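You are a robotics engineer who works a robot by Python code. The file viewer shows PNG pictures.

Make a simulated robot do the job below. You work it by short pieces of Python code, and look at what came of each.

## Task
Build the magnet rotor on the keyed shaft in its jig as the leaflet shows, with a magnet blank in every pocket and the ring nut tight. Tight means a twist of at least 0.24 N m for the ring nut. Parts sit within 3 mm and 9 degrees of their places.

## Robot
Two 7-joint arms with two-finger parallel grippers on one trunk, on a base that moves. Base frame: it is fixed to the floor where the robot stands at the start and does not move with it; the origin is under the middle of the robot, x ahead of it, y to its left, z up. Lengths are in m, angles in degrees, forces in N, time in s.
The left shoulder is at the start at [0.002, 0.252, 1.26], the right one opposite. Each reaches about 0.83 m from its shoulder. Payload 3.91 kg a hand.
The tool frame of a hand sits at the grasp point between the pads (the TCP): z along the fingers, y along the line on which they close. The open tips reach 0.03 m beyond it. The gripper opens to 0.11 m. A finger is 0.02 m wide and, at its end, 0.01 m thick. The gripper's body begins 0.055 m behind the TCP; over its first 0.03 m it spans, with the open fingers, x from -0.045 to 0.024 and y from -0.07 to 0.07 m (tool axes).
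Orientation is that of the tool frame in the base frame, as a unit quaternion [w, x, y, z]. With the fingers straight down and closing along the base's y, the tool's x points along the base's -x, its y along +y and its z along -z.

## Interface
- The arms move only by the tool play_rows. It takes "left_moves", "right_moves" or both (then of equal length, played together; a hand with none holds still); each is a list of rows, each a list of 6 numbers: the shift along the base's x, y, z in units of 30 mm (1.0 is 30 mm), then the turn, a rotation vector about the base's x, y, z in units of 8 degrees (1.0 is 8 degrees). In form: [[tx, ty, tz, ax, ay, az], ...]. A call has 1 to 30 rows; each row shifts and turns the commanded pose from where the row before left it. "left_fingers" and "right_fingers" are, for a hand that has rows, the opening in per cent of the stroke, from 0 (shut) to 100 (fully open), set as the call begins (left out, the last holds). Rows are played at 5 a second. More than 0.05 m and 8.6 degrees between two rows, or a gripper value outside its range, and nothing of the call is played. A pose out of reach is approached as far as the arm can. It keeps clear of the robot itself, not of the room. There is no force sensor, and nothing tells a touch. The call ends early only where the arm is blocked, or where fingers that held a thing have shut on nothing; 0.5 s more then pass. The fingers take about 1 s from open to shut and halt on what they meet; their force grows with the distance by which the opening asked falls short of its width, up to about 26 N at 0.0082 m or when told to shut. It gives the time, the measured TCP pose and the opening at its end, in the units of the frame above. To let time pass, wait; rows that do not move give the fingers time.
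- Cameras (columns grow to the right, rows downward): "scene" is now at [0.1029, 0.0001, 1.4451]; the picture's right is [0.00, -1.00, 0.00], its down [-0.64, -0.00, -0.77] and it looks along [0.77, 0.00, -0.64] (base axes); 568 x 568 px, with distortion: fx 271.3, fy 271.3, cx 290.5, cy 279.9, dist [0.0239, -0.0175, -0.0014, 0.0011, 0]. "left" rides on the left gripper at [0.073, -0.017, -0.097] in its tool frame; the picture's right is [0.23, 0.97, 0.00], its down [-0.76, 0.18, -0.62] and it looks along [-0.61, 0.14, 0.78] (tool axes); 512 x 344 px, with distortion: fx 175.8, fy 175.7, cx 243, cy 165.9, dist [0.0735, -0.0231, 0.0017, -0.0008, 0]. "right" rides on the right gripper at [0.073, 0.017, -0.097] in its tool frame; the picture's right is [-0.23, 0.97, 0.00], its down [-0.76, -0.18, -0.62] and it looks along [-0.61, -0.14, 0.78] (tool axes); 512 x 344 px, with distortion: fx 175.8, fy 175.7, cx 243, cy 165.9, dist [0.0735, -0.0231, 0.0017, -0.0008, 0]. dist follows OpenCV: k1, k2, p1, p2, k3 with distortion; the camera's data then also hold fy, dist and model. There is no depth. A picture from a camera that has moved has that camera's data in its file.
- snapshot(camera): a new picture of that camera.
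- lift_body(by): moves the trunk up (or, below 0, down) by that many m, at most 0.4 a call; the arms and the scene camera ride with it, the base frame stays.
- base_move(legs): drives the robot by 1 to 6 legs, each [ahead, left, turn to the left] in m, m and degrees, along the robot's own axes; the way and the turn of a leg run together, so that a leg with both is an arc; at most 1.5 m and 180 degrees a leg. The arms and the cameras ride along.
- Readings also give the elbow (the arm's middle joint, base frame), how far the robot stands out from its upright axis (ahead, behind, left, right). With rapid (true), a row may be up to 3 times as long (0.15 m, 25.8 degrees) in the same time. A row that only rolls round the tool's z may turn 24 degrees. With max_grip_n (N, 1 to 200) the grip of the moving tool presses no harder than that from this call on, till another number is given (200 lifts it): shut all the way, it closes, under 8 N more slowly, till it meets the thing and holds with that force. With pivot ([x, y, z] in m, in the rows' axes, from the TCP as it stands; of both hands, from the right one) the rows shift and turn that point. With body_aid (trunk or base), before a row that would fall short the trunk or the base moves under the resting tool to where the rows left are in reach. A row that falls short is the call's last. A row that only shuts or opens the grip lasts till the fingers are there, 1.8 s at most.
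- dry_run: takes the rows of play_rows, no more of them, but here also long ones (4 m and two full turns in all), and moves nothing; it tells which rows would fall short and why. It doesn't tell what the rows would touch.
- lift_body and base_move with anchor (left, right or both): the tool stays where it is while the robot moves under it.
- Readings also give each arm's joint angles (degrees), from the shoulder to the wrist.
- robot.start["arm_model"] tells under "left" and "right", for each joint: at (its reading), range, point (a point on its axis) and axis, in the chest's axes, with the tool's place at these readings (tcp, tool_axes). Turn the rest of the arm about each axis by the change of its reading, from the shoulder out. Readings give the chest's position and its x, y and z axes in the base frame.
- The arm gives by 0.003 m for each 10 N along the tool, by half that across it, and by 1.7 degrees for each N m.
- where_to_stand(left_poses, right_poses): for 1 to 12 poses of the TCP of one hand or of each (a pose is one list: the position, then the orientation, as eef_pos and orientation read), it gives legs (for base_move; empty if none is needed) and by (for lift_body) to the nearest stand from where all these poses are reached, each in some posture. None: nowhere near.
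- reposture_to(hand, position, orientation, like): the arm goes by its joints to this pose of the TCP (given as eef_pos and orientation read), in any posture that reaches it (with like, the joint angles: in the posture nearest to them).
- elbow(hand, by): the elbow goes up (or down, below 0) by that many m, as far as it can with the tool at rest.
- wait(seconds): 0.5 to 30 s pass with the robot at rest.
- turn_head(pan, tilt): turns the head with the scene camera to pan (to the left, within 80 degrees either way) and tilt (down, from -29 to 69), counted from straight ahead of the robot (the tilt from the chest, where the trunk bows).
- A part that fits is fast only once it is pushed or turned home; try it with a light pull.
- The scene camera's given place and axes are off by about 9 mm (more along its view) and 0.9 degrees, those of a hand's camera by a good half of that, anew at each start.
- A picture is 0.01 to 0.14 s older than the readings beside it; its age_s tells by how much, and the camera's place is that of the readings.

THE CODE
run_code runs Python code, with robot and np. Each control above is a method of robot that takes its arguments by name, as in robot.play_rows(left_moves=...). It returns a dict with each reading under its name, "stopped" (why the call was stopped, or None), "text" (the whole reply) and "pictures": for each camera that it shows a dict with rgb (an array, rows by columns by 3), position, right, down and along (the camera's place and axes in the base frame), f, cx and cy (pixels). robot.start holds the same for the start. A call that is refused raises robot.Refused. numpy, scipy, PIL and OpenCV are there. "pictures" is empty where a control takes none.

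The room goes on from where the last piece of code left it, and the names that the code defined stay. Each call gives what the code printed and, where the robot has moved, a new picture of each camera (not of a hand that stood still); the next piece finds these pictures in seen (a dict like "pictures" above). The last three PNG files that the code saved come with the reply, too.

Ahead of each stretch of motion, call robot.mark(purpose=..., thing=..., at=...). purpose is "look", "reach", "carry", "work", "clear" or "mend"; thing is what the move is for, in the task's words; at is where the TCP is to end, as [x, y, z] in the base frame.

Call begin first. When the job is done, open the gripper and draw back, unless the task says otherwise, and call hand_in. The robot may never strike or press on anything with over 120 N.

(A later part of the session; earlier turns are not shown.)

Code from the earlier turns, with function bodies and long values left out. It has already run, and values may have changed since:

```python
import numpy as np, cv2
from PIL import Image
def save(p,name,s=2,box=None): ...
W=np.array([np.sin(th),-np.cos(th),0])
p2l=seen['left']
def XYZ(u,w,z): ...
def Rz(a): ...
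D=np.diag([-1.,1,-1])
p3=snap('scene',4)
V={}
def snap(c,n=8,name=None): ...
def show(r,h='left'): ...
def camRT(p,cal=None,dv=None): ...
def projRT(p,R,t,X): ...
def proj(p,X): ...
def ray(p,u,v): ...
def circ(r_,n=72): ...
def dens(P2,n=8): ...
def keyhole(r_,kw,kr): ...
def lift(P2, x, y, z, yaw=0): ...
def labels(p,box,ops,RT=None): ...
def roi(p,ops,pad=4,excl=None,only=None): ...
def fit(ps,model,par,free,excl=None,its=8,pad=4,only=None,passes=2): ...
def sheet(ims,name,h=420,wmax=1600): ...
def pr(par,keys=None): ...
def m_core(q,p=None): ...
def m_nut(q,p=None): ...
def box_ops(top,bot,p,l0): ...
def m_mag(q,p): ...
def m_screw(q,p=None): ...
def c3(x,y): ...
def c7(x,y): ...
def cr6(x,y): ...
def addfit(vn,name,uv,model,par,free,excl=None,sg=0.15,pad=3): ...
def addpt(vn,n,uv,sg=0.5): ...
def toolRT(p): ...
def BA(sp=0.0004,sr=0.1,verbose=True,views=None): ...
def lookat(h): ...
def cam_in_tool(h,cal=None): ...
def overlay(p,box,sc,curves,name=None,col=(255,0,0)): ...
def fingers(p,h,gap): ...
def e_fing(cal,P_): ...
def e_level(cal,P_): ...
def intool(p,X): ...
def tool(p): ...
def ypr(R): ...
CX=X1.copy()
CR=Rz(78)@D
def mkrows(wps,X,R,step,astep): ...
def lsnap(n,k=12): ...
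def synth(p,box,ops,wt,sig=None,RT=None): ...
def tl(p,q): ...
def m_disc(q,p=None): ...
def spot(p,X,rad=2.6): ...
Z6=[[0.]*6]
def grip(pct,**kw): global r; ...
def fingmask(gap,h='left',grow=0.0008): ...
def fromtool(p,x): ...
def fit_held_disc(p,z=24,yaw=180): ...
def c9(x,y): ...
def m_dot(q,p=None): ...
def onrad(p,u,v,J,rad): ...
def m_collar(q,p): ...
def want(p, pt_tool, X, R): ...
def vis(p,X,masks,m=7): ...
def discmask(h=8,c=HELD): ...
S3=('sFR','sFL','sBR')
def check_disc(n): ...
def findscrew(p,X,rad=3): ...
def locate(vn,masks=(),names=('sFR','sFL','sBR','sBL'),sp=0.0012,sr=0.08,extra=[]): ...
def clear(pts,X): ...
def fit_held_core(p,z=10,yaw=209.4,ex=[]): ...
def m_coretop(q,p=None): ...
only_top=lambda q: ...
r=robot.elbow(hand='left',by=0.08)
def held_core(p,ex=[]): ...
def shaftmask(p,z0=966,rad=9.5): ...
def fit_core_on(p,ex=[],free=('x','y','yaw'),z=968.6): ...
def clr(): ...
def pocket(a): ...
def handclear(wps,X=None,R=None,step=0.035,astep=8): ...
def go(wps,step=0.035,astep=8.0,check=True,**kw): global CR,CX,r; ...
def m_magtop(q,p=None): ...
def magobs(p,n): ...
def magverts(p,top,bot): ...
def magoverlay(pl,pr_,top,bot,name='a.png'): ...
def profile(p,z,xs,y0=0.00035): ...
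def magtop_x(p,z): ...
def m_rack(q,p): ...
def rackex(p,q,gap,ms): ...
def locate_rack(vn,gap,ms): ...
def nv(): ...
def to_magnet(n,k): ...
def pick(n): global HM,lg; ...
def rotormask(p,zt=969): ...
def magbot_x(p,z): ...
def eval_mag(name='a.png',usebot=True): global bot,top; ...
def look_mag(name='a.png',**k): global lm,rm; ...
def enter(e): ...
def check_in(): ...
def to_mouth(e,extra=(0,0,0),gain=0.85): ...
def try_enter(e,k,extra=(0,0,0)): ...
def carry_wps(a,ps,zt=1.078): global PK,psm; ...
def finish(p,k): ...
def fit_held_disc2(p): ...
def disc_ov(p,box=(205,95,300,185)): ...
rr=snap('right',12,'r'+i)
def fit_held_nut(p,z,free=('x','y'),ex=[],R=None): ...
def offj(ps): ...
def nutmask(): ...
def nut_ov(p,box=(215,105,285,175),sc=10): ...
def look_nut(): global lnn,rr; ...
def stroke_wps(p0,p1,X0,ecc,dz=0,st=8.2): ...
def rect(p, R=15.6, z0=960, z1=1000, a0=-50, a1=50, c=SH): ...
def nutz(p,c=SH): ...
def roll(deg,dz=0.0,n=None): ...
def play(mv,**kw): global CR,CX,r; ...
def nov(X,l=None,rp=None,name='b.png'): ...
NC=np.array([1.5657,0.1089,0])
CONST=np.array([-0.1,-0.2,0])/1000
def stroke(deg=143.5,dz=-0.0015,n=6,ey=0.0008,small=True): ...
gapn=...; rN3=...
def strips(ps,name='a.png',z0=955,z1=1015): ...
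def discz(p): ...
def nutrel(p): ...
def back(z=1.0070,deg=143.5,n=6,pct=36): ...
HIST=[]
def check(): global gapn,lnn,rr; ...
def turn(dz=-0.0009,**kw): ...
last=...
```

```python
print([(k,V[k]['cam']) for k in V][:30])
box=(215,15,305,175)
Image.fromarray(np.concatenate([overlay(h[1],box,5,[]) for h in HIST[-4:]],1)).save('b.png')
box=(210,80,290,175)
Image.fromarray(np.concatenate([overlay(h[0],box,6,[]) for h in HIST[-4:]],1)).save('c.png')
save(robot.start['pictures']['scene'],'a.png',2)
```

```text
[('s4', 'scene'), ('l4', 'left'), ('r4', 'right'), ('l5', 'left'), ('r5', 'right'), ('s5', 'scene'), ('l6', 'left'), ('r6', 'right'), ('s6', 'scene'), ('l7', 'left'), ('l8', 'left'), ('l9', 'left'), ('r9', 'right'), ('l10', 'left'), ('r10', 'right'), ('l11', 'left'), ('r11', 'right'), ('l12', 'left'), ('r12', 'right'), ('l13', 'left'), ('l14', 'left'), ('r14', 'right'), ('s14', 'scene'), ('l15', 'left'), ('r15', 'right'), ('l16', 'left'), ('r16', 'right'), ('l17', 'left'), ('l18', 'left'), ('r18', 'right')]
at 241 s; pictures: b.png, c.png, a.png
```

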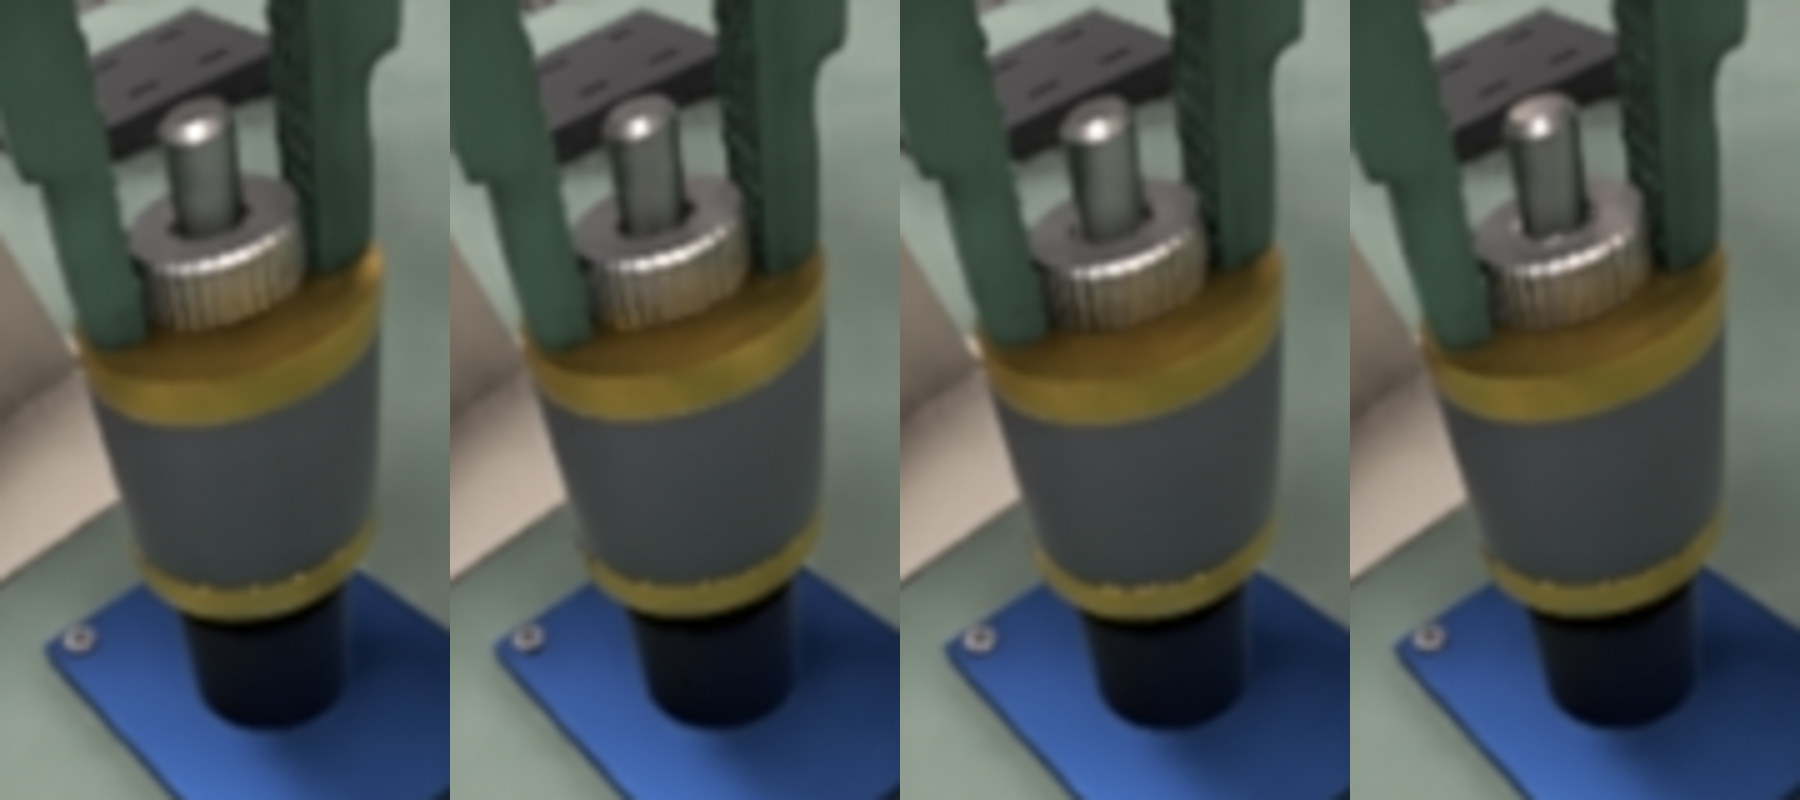

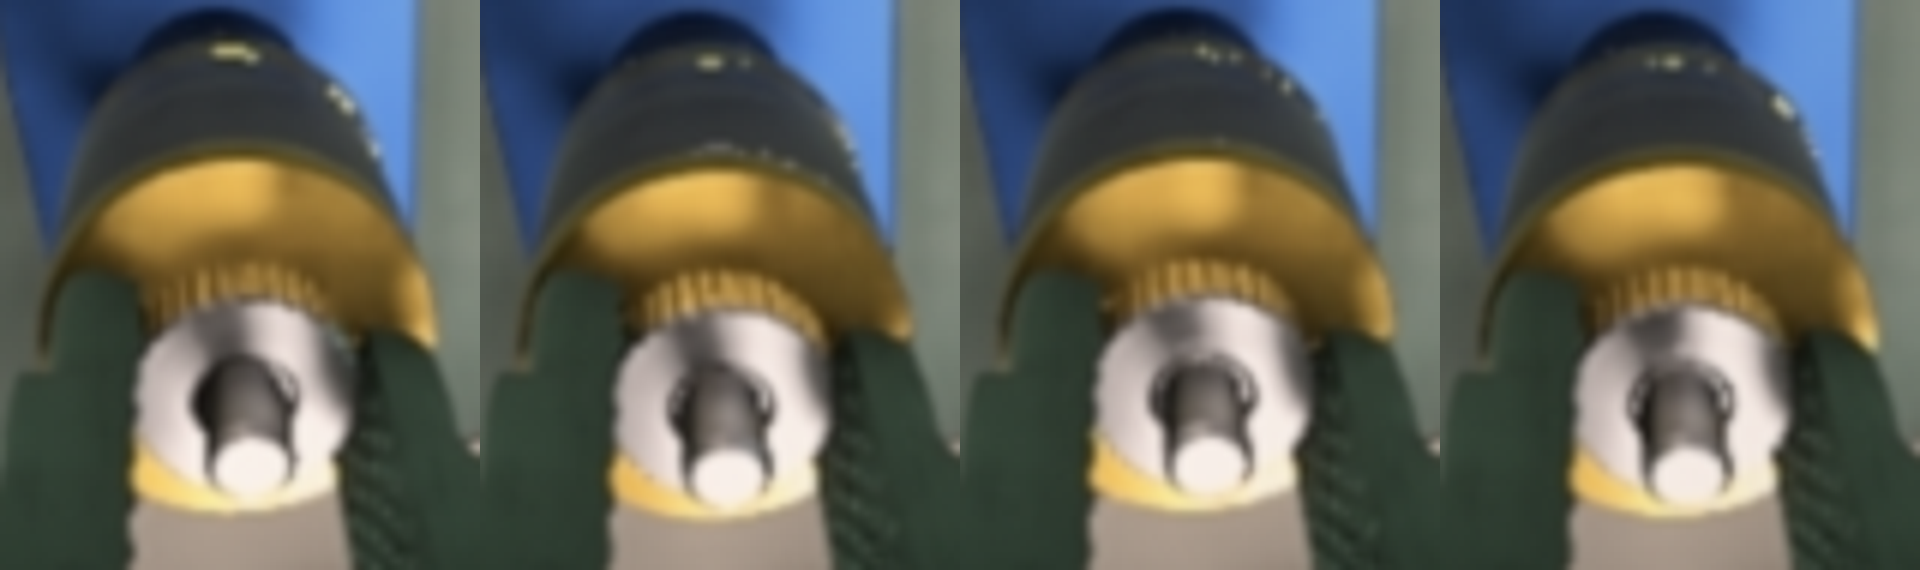

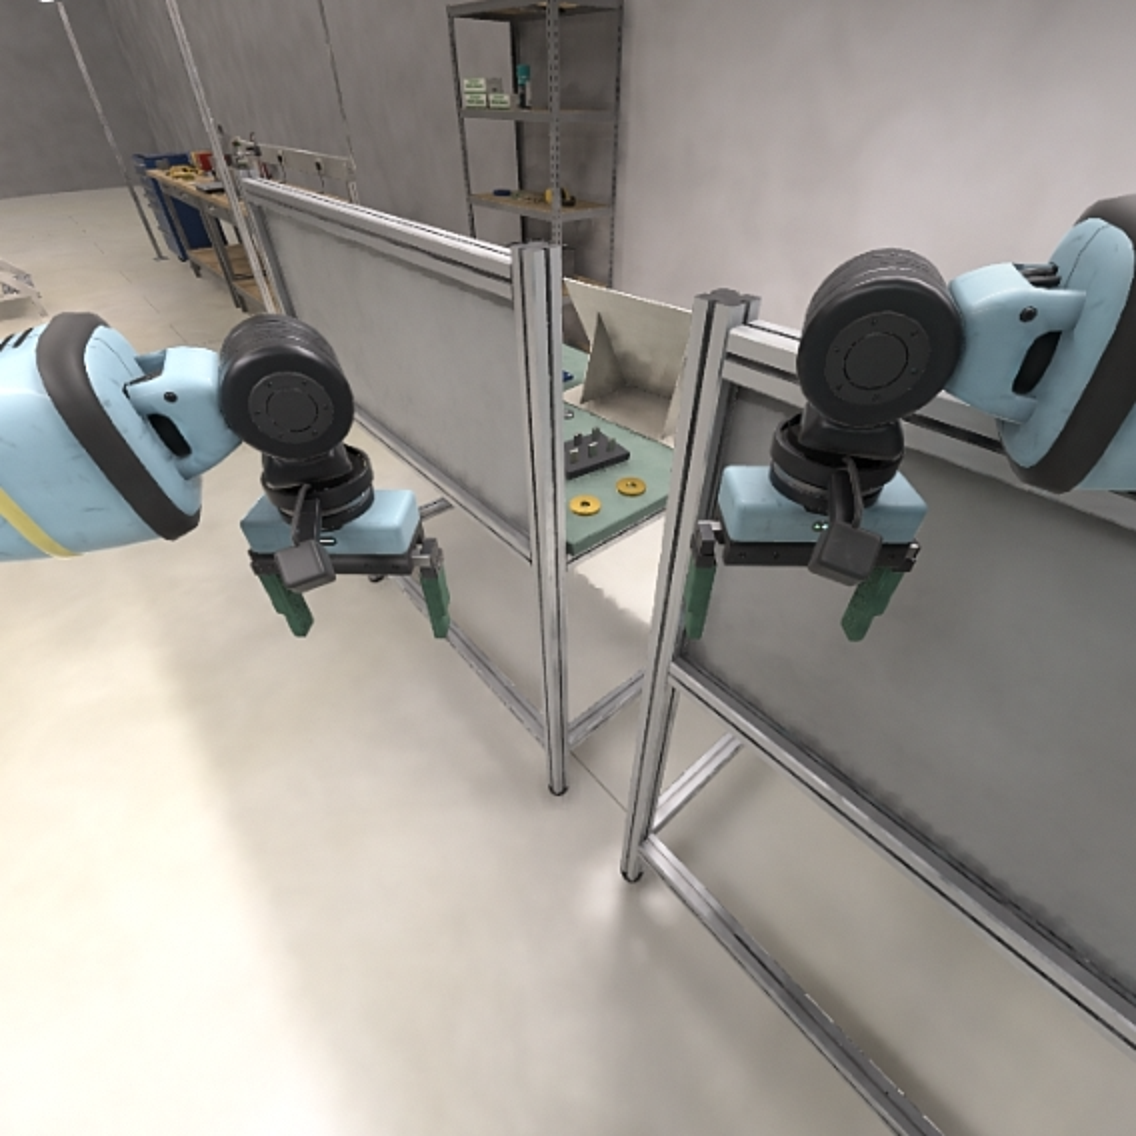

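```python
cands=[(k,v) for k,v in list(globals().items()) if isinstance(v,dict) and 'rgb' in v and 'along' in v]+list(V.items())
LC=XYZ(1.0,0.95,1.03)
seenid=set();lst=[]
for k,p in cands:
    if id(p['rgb']) in seenid: continue
    seenid.add(id(p['rgb']))
    d=LC-np.array(p['position']);dist=np.linalg.norm(d)
    if d@np.array(p['along'])/dist>0.6 and -(d@W)/dist>0.3: lst.append((k,p,dist))
print([(k,round(d,2)) for k,p,d in lst])
ims=[np.array(Image.fromarray(p['rgb']).resize((320,260))) for k,p,d in lst[:20]]
for im,(k,_,_) in zip(ims,lst): cv2.putText(im,k,(5,20),0,0.7,(255,0,0),2)
while len(ims)%5: ims.append(ims[0]*0)
Image.fromarray(np.concatenate([np.concatenate(ims[i:i+5],1) for i in range(0,len(ims),5)],0)).save('a.png')
```

```text
[('p2', np.float64(0.78)), ('p2l', np.float64(0.39)), ('p3', np.float64(0.78)), ('p3l', np.float64(0.52)), ('s4', np.float64(0.51)), ('s5', np.float64(0.51)), ('s6', np.float64(0.51)), ('s14', np.float64(0.51))]
at 241 s; pictures: a.png
```

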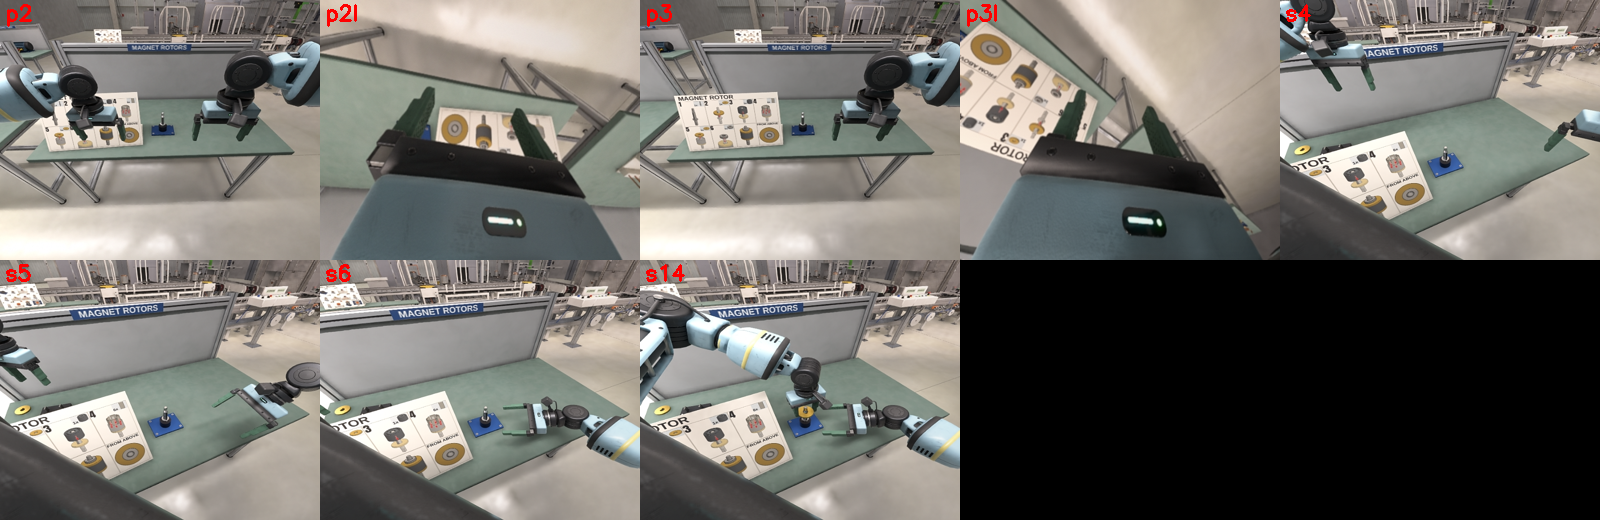

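```python
save(p3,'a.png',7,(50,195,270,340))
sc_=snap('scene',12)
save(sc_,'b.png',7,(60,280,290,490))
save(p2l,'c.png',6,(170,130,410,230))
```

```text
at 241 s; pictures: a.png, b.png, c.png
```

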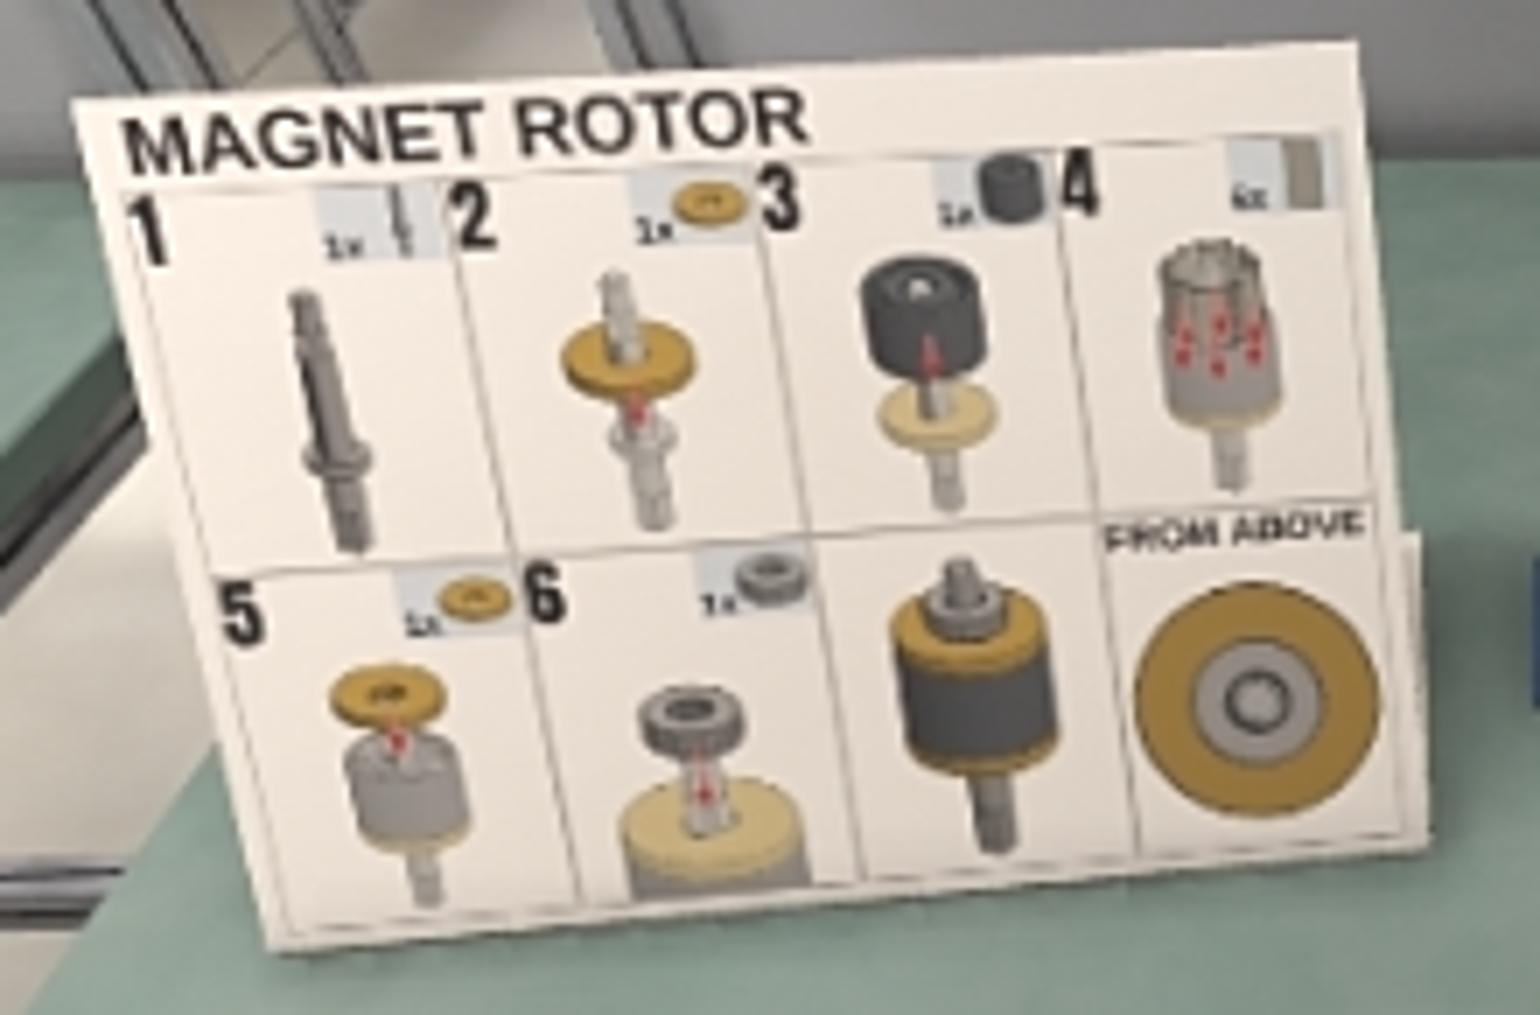

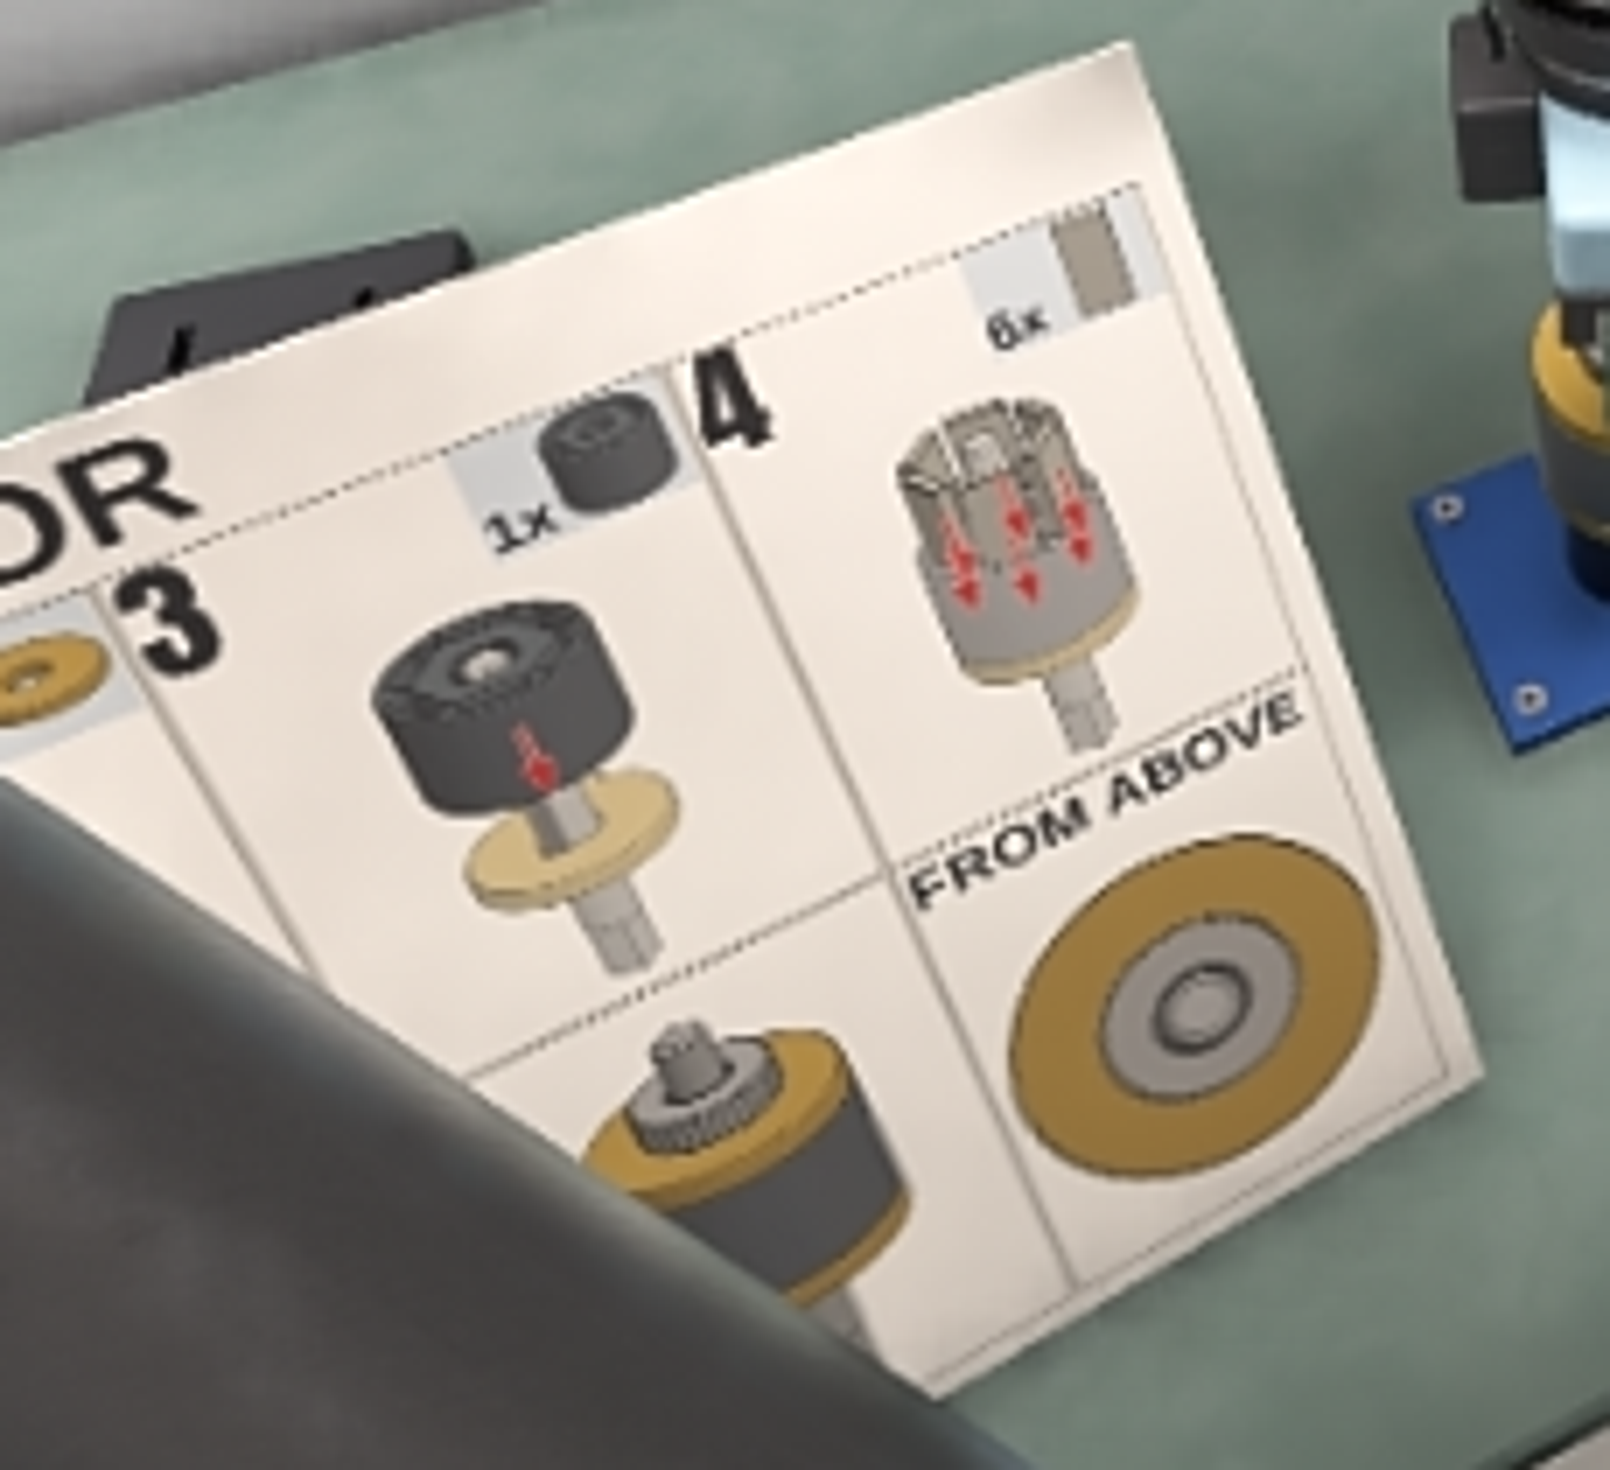

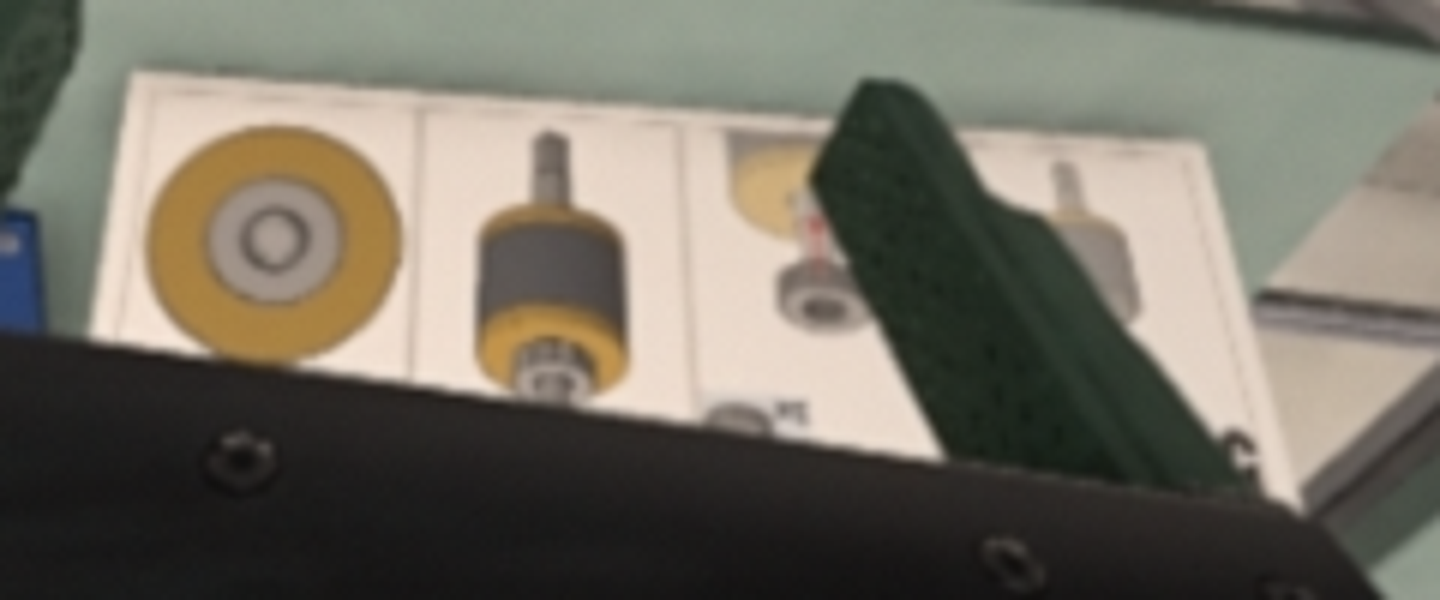

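```python
def turn_halves(dz=-0.0009):
    mv=stroke(dz=dz);robot.mark(purpose="work",thing="ring nut",at=[float(v) for v in CX+np.sum(mv,0)[:3]*0.03])
    play(Z6+mv[:3],left_fingers=0);l=lsnap('l'+nv(),10);lag=float(ypr(tool(l)[0])[0]-ypr(CR)[0]);print('   mid lag',lag)
    if lag>0.5: return True
    play(mv[3:]);q,lag=check()
    return lag>0.3
back(z=1.0078);tight=turn_halves();print(tight)
strips([h[1] for h in HIST[-4:]])
box=(210,100,290,175)
Image.fromarray(np.concatenate([overlay(h[0],box,6,[]) for h in HIST[-4:]],1)).save('c.png')
```

```text
242.9 None left [1.2524 0.9481 1.0081] ypr [-14.48   0.     0.  ] gap 0.0397 [96.8, 41.7, -101.1, 115.2, 85.1, -80.1, -22.4] elbow [0.983 0.808 1.255] [-0.515, -0.001]
   cmd [1565.6  108.3 1007.8] [-14.5   0.    0. ] meas-cmd [ 1.6 -2.2  0.3] clear [0.063 0.023 0.107]
244.4 None left [1.2516 0.9458 1.0069] ypr [-86.51   0.08   0.08] gap 0.0309 [98.1, 41.8, -102.7, 115.3, 85.5, -78.7, -94.6] elbow [0.981 0.807 1.26 ] [-0.515, -0.001]
   cmd [1565.   109.  1007.2] [-86.25   0.     0.  ] meas-cmd [ 0.1 -1.7 -0.3] clear [0.066 0.024 0.106]
   snap-cmd l85 [ 0.9 -2.6  1.2] [-86.46   0.29   0.2 ]
   mid lag -0.20999999999999375
245.4 None left [1.2521 0.9446 1.0079] ypr [-158.21    0.13   -0.09] gap 0.0309 [99.3, 41.4, -104.5, 114.6, 86.4, -77.4, -166.7] elbow [0.984 0.812 1.267] [-0.515, -0.001]
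   cmd [1565.5  109.8 1006.9] [-158.    0.    0.] meas-cmd [-0.8 -1.2  1. ] clear [0.069 0.026 0.108]
   snap-cmd l86 [ 0.3 -2.3  1.7] [-158.12    0.13   -0.04]
   located l86 ['sFR', 'sBR'] res 0.2 dv [-1.24 -0.47 -0.59] tcp [1565.75  108.95 1008.77] [-158.      0.13   -0.08] true-cmd [ 0.25 -0.9   1.87]
   located r86 ['sFR', 'sFL', 'sBR'] res 0.08 dv [ 0.86  0.72 -0.32] tcp [1661.76  107.35  964.8 ] [12.4  74.73  1.33] true-cmd 
   >>> nutrel [967.9   19.4    9.95] lag 0.0
False
at 245 s; pictures: scene, a.png, c.png
```

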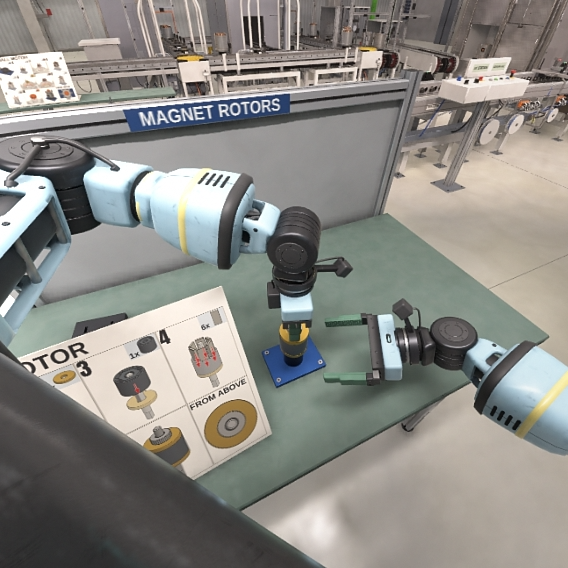

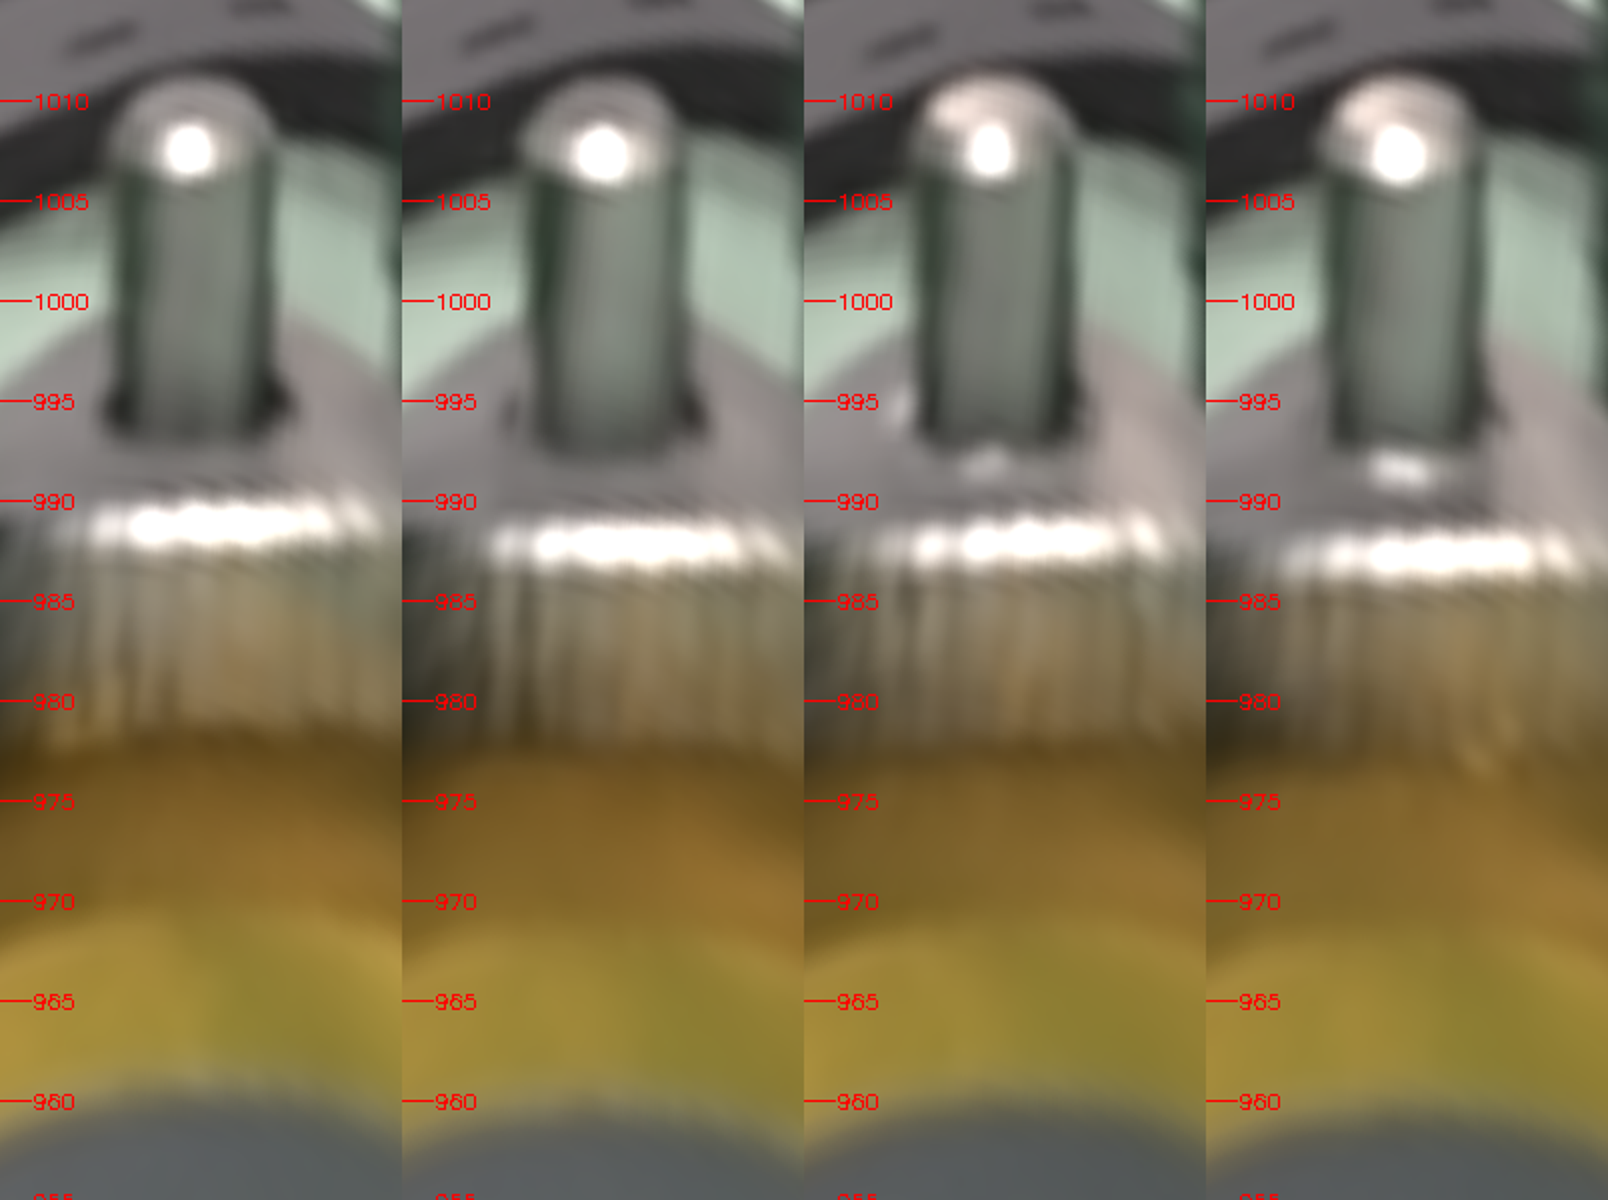

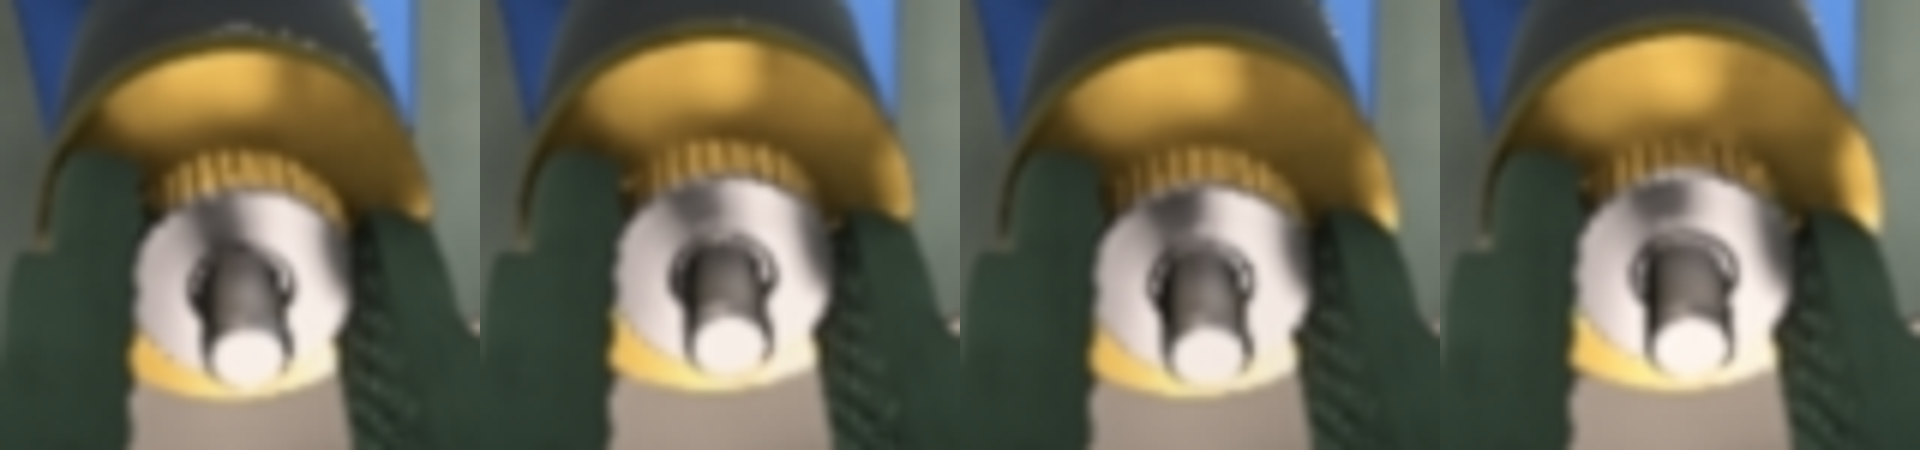

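```python
back(z=1.0082);tight=turn_halves();print(tight)
if float(ypr(CR)[0])>-150: check()
strips([h[1] for h in HIST[-4:]])
Image.fromarray(np.concatenate([overlay(h[0],box,6,[]) for h in HIST[-4:]],1)).save('c.png')
```

```text
247.5 None left [1.2504 0.9463 1.0089] ypr [-14.36   0.03   0.23] gap 0.0398 [96.1, 42.2, -100.4, 115.2, 84.9, -80.4, -22.8] elbow [0.981 0.808 1.254] [-0.515, -0.001]
   cmd [1565.6  108.3 1008.2] [-14.5   0.    0. ] meas-cmd [-1.1 -2.1  0.7] clear [0.062 0.022 0.106]
249.0 None left [1.2526 0.9464 1.0095] ypr [-86.03   0.48   0.18] gap 0.0312 [98.0, 41.9, -102.4, 115.2, 85.3, -78.8, -94.2] elbow [0.979 0.809 1.259] [-0.515, -0.001]
   cmd [1565.   109.  1007.6] [-86.25   0.     0.  ] meas-cmd [ 1.2 -1.5  1.9] clear [0.066 0.024 0.107]
   snap-cmd l87 [-0.4 -1.7  4. ] [-86.01   0.42   0.28]
   mid lag 0.23999999999999488
249.9 None left [1.2526 0.9457 1.0083] ypr [-157.85    0.18   -0.32] gap 0.0309 [99.4, 41.3, -104.7, 115.0, 86.0, -77.5, -165.8] elbow [0.985 0.808 1.265] [-0.515, -0.001]
   cmd [1565.5  109.8 1007.3] [-158.    0.    0.] meas-cmd [ 0.3 -1.7  1. ] clear [0.07  0.026 0.107]
   snap-cmd l88 [ 0.3 -3.3  2.2] [-157.66    0.09   -0.38]
   located l88 ['sFR', 'sBR'] res 0.18 dv [-1.83 -0.7   0.06] tcp [1565.26  108.34 1008.99] [-157.56    0.09   -0.43] true-cmd [-0.24 -1.5   1.69]
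   located r88 ['sFR', 'sFL', 'sBR'] res 0.04 dv [ 0.86  0.7  -0.12] tcp [1661.55  107.81  964.63] [12.38 74.72  1.31] true-cmd 
   >>> nutrel [967.89  19.17   9.92] lag 0.44
True
at 250 s; pictures: scene, a.png, c.png
```

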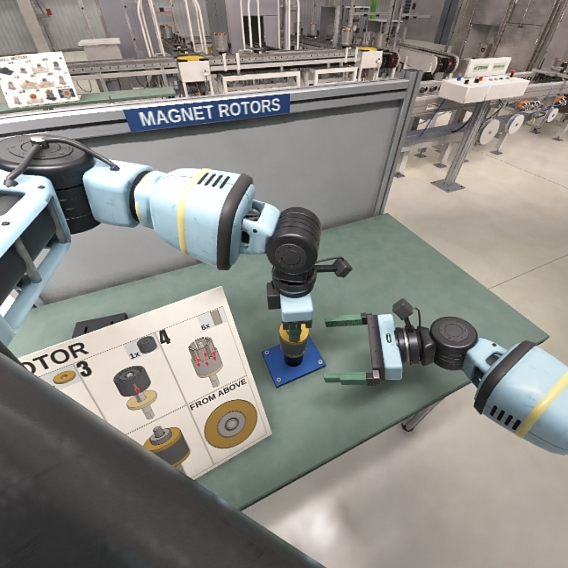

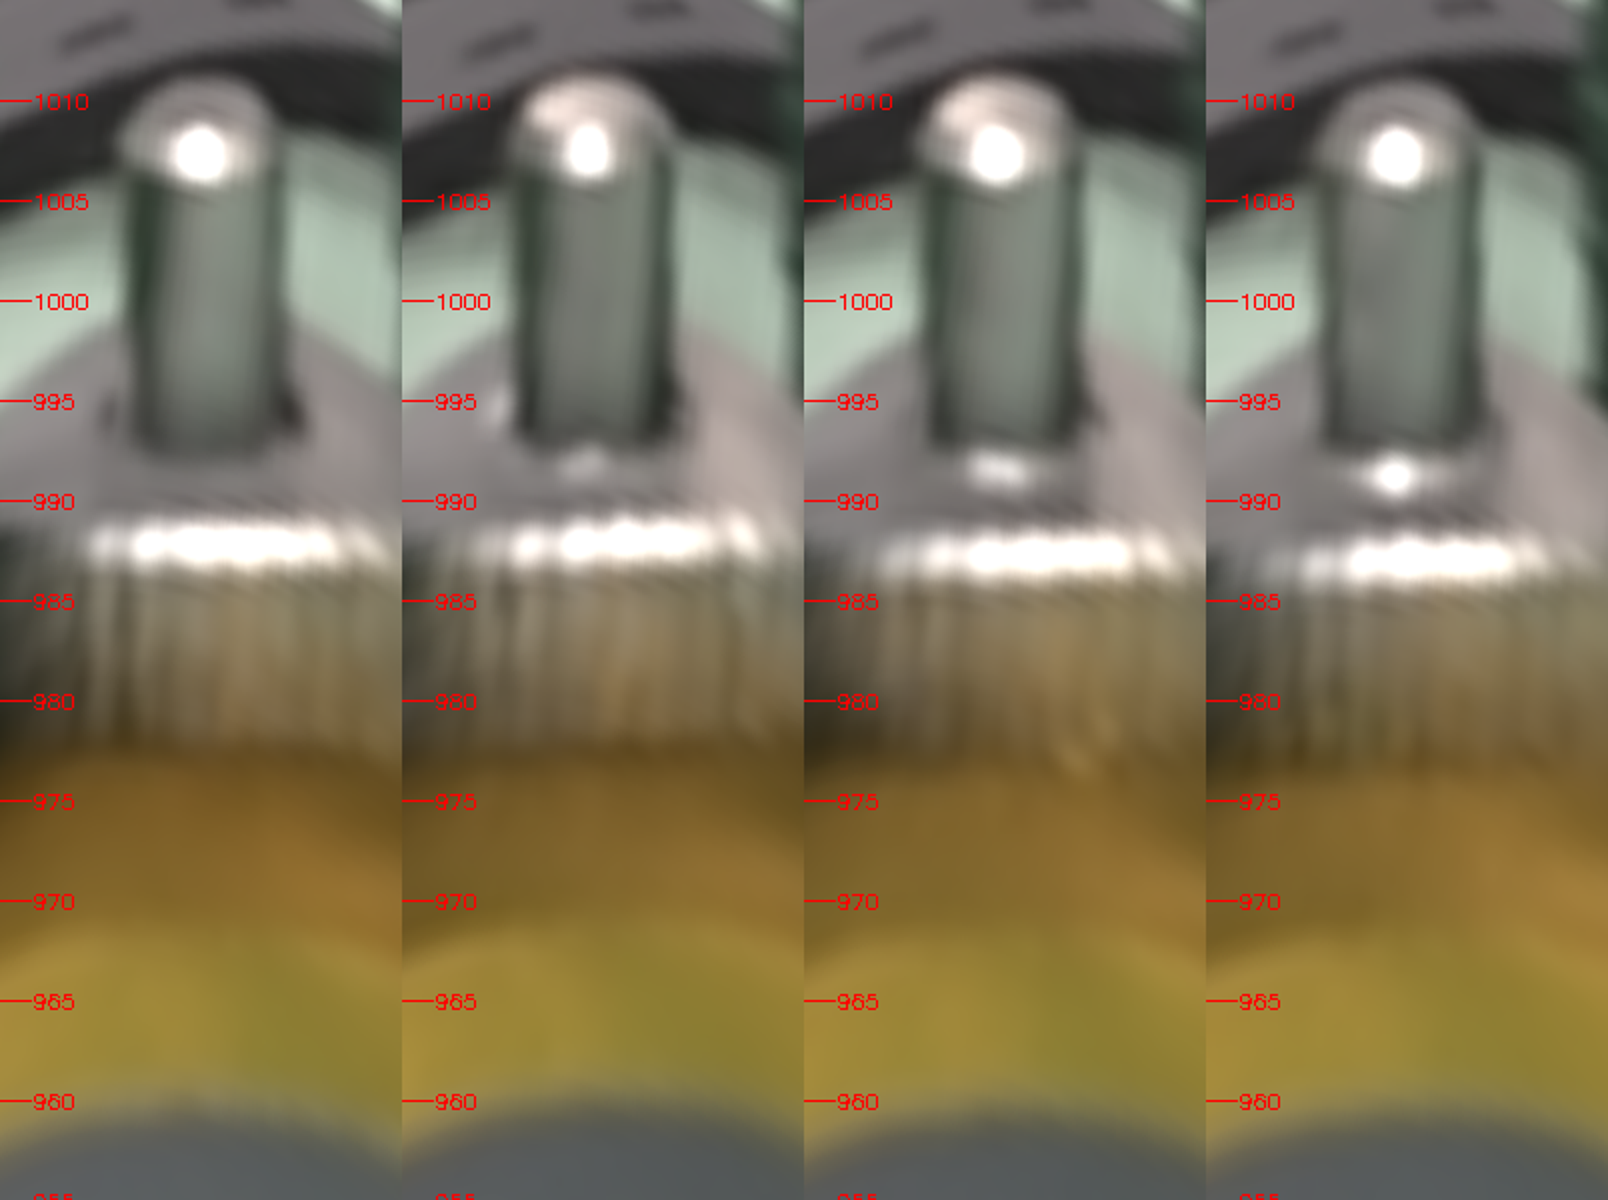

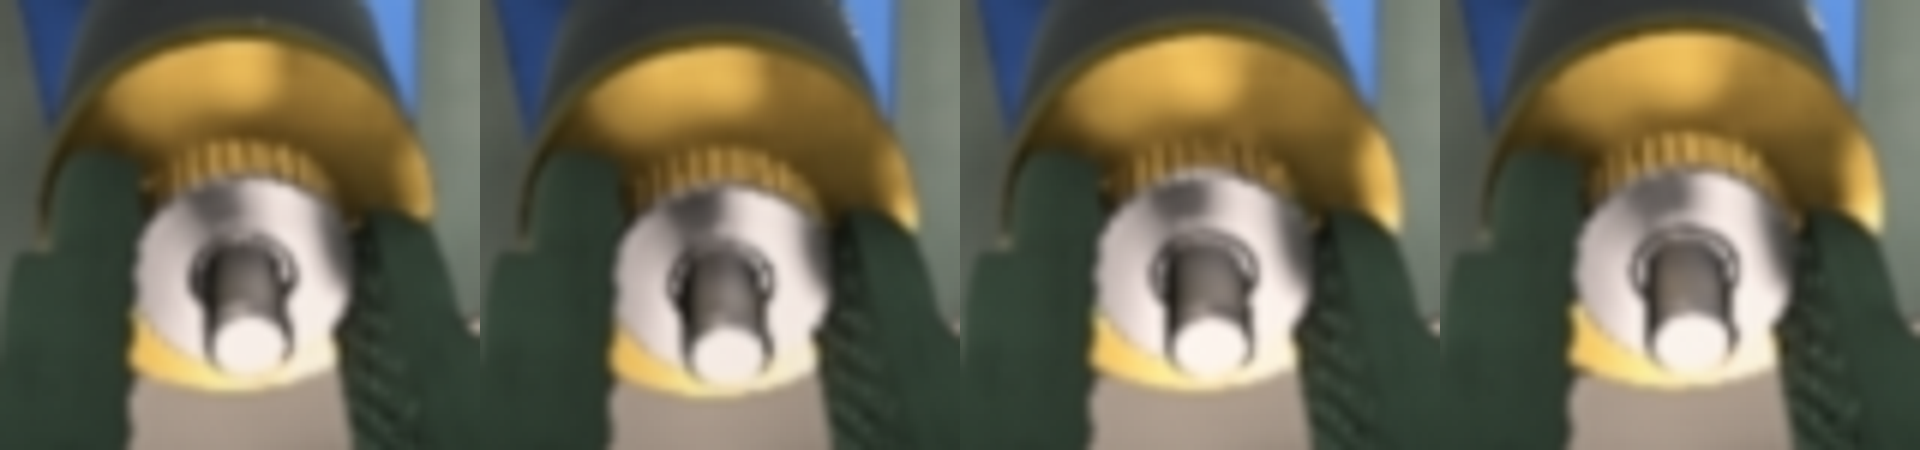

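```python
back(z=1.0082)
check();T0=HIST[-1]
mv=stroke(deg=144,dz=-0.0006,n=18)
robot.mark(purpose="work",thing="ring nut",at=[float(v) for v in CX+np.sum(mv[:5],0)[:3]*0.03])
play(Z6+mv[:3],left_fingers=0);check();T1=HIST[-1]
def knurl(ps,name='a.png'):
    ims=[]
    for p in ps:
        im,Z=rect(p,z0=974,z1=992,a0=-60,a1=60);ims.append(np.clip(im*1.5,0,255).astype(np.uint8))
    im=Image.fromarray(np.concatenate(ims,0));im.resize((im.width*6,int(im.height*1.5)),Image.BICUBIC).save(name)
knurl([HIST[-3][1],T0[1],T1[1]])
Image.fromarray(np.concatenate([overlay(h[1],(220,25,300,105),8,[]) for h in HIST[-3:]],1)).save('b.png')
```

```text
252.0 None left [1.2509 0.9486 1.0085] ypr [-14.7   0.    0. ] gap 0.0397 [96.6, 41.6, -101.4, 114.9, 85.2, -79.7, -22.7] elbow [0.982 0.808 1.255] [-0.515, -0.001]
   cmd [1565.6  108.3 1008.2] [-14.5   0.    0. ] meas-cmd [ 0.8 -3.5  0.3] clear [0.064 0.023 0.107]
   snap-cmd l89 [ 0.2 -3.8  0.8] [-14.58  -0.05   0.11]
   located l89 ['sFL', 'sBR', 'sBL'] res 0.11 dv [ 1.01 -0.75 -0.78] tcp [1564.69  105.63 1009.12] [-14.59  -0.02   0.14] true-cmd [-0.91 -2.69  0.92]
   located r89 ['sFR', 'sFL', 'sBR'] res 0.06 dv [ 0.88  0.69 -0.16] tcp [1661.62  107.74  964.96] [12.49 74.72  1.46] true-cmd 
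   >>> nutrel [968.12  19.16   9.29] lag -0.09
253.5 None left [1.2526 0.9451 1.0083] ypr [-38.07   0.15   0.07] gap 0.0308 [96.5, 41.7, -101.2, 114.7, 85.0, -79.8, -46.4] elbow [0.981 0.81  1.257] [-0.515, -0.001]
   cmd [1565.3  108.5 1007.9] [-38.5   0.    0. ] meas-cmd [0.1 0.  0.4] clear [0.064 0.024 0.108]
   snap-cmd l90 [ 1.7 -0.   0.4] [-38.     0.16   0.1 ]
   located l90 ['sFL', 'sBR', 'sBL'] res 0.06 dv [-0.85 -0.67 -1.83] tcp [1565.07  108.41 1009.3 ] [-37.98   0.19   0.08] true-cmd [-0.23 -0.06  1.4 ]
   located r90 ['sFR', 'sFL', 'sBR'] res 0.02 dv [ 0.79  0.91 -0.08] tcp [1661.9   108.09  964.58] [12.46 74.71  1.41] true-cmd 
   >>> nutrel [968.16  19.04  10.08] lag 0.52
at 254 s; pictures: scene, left, a.png, b.png
```

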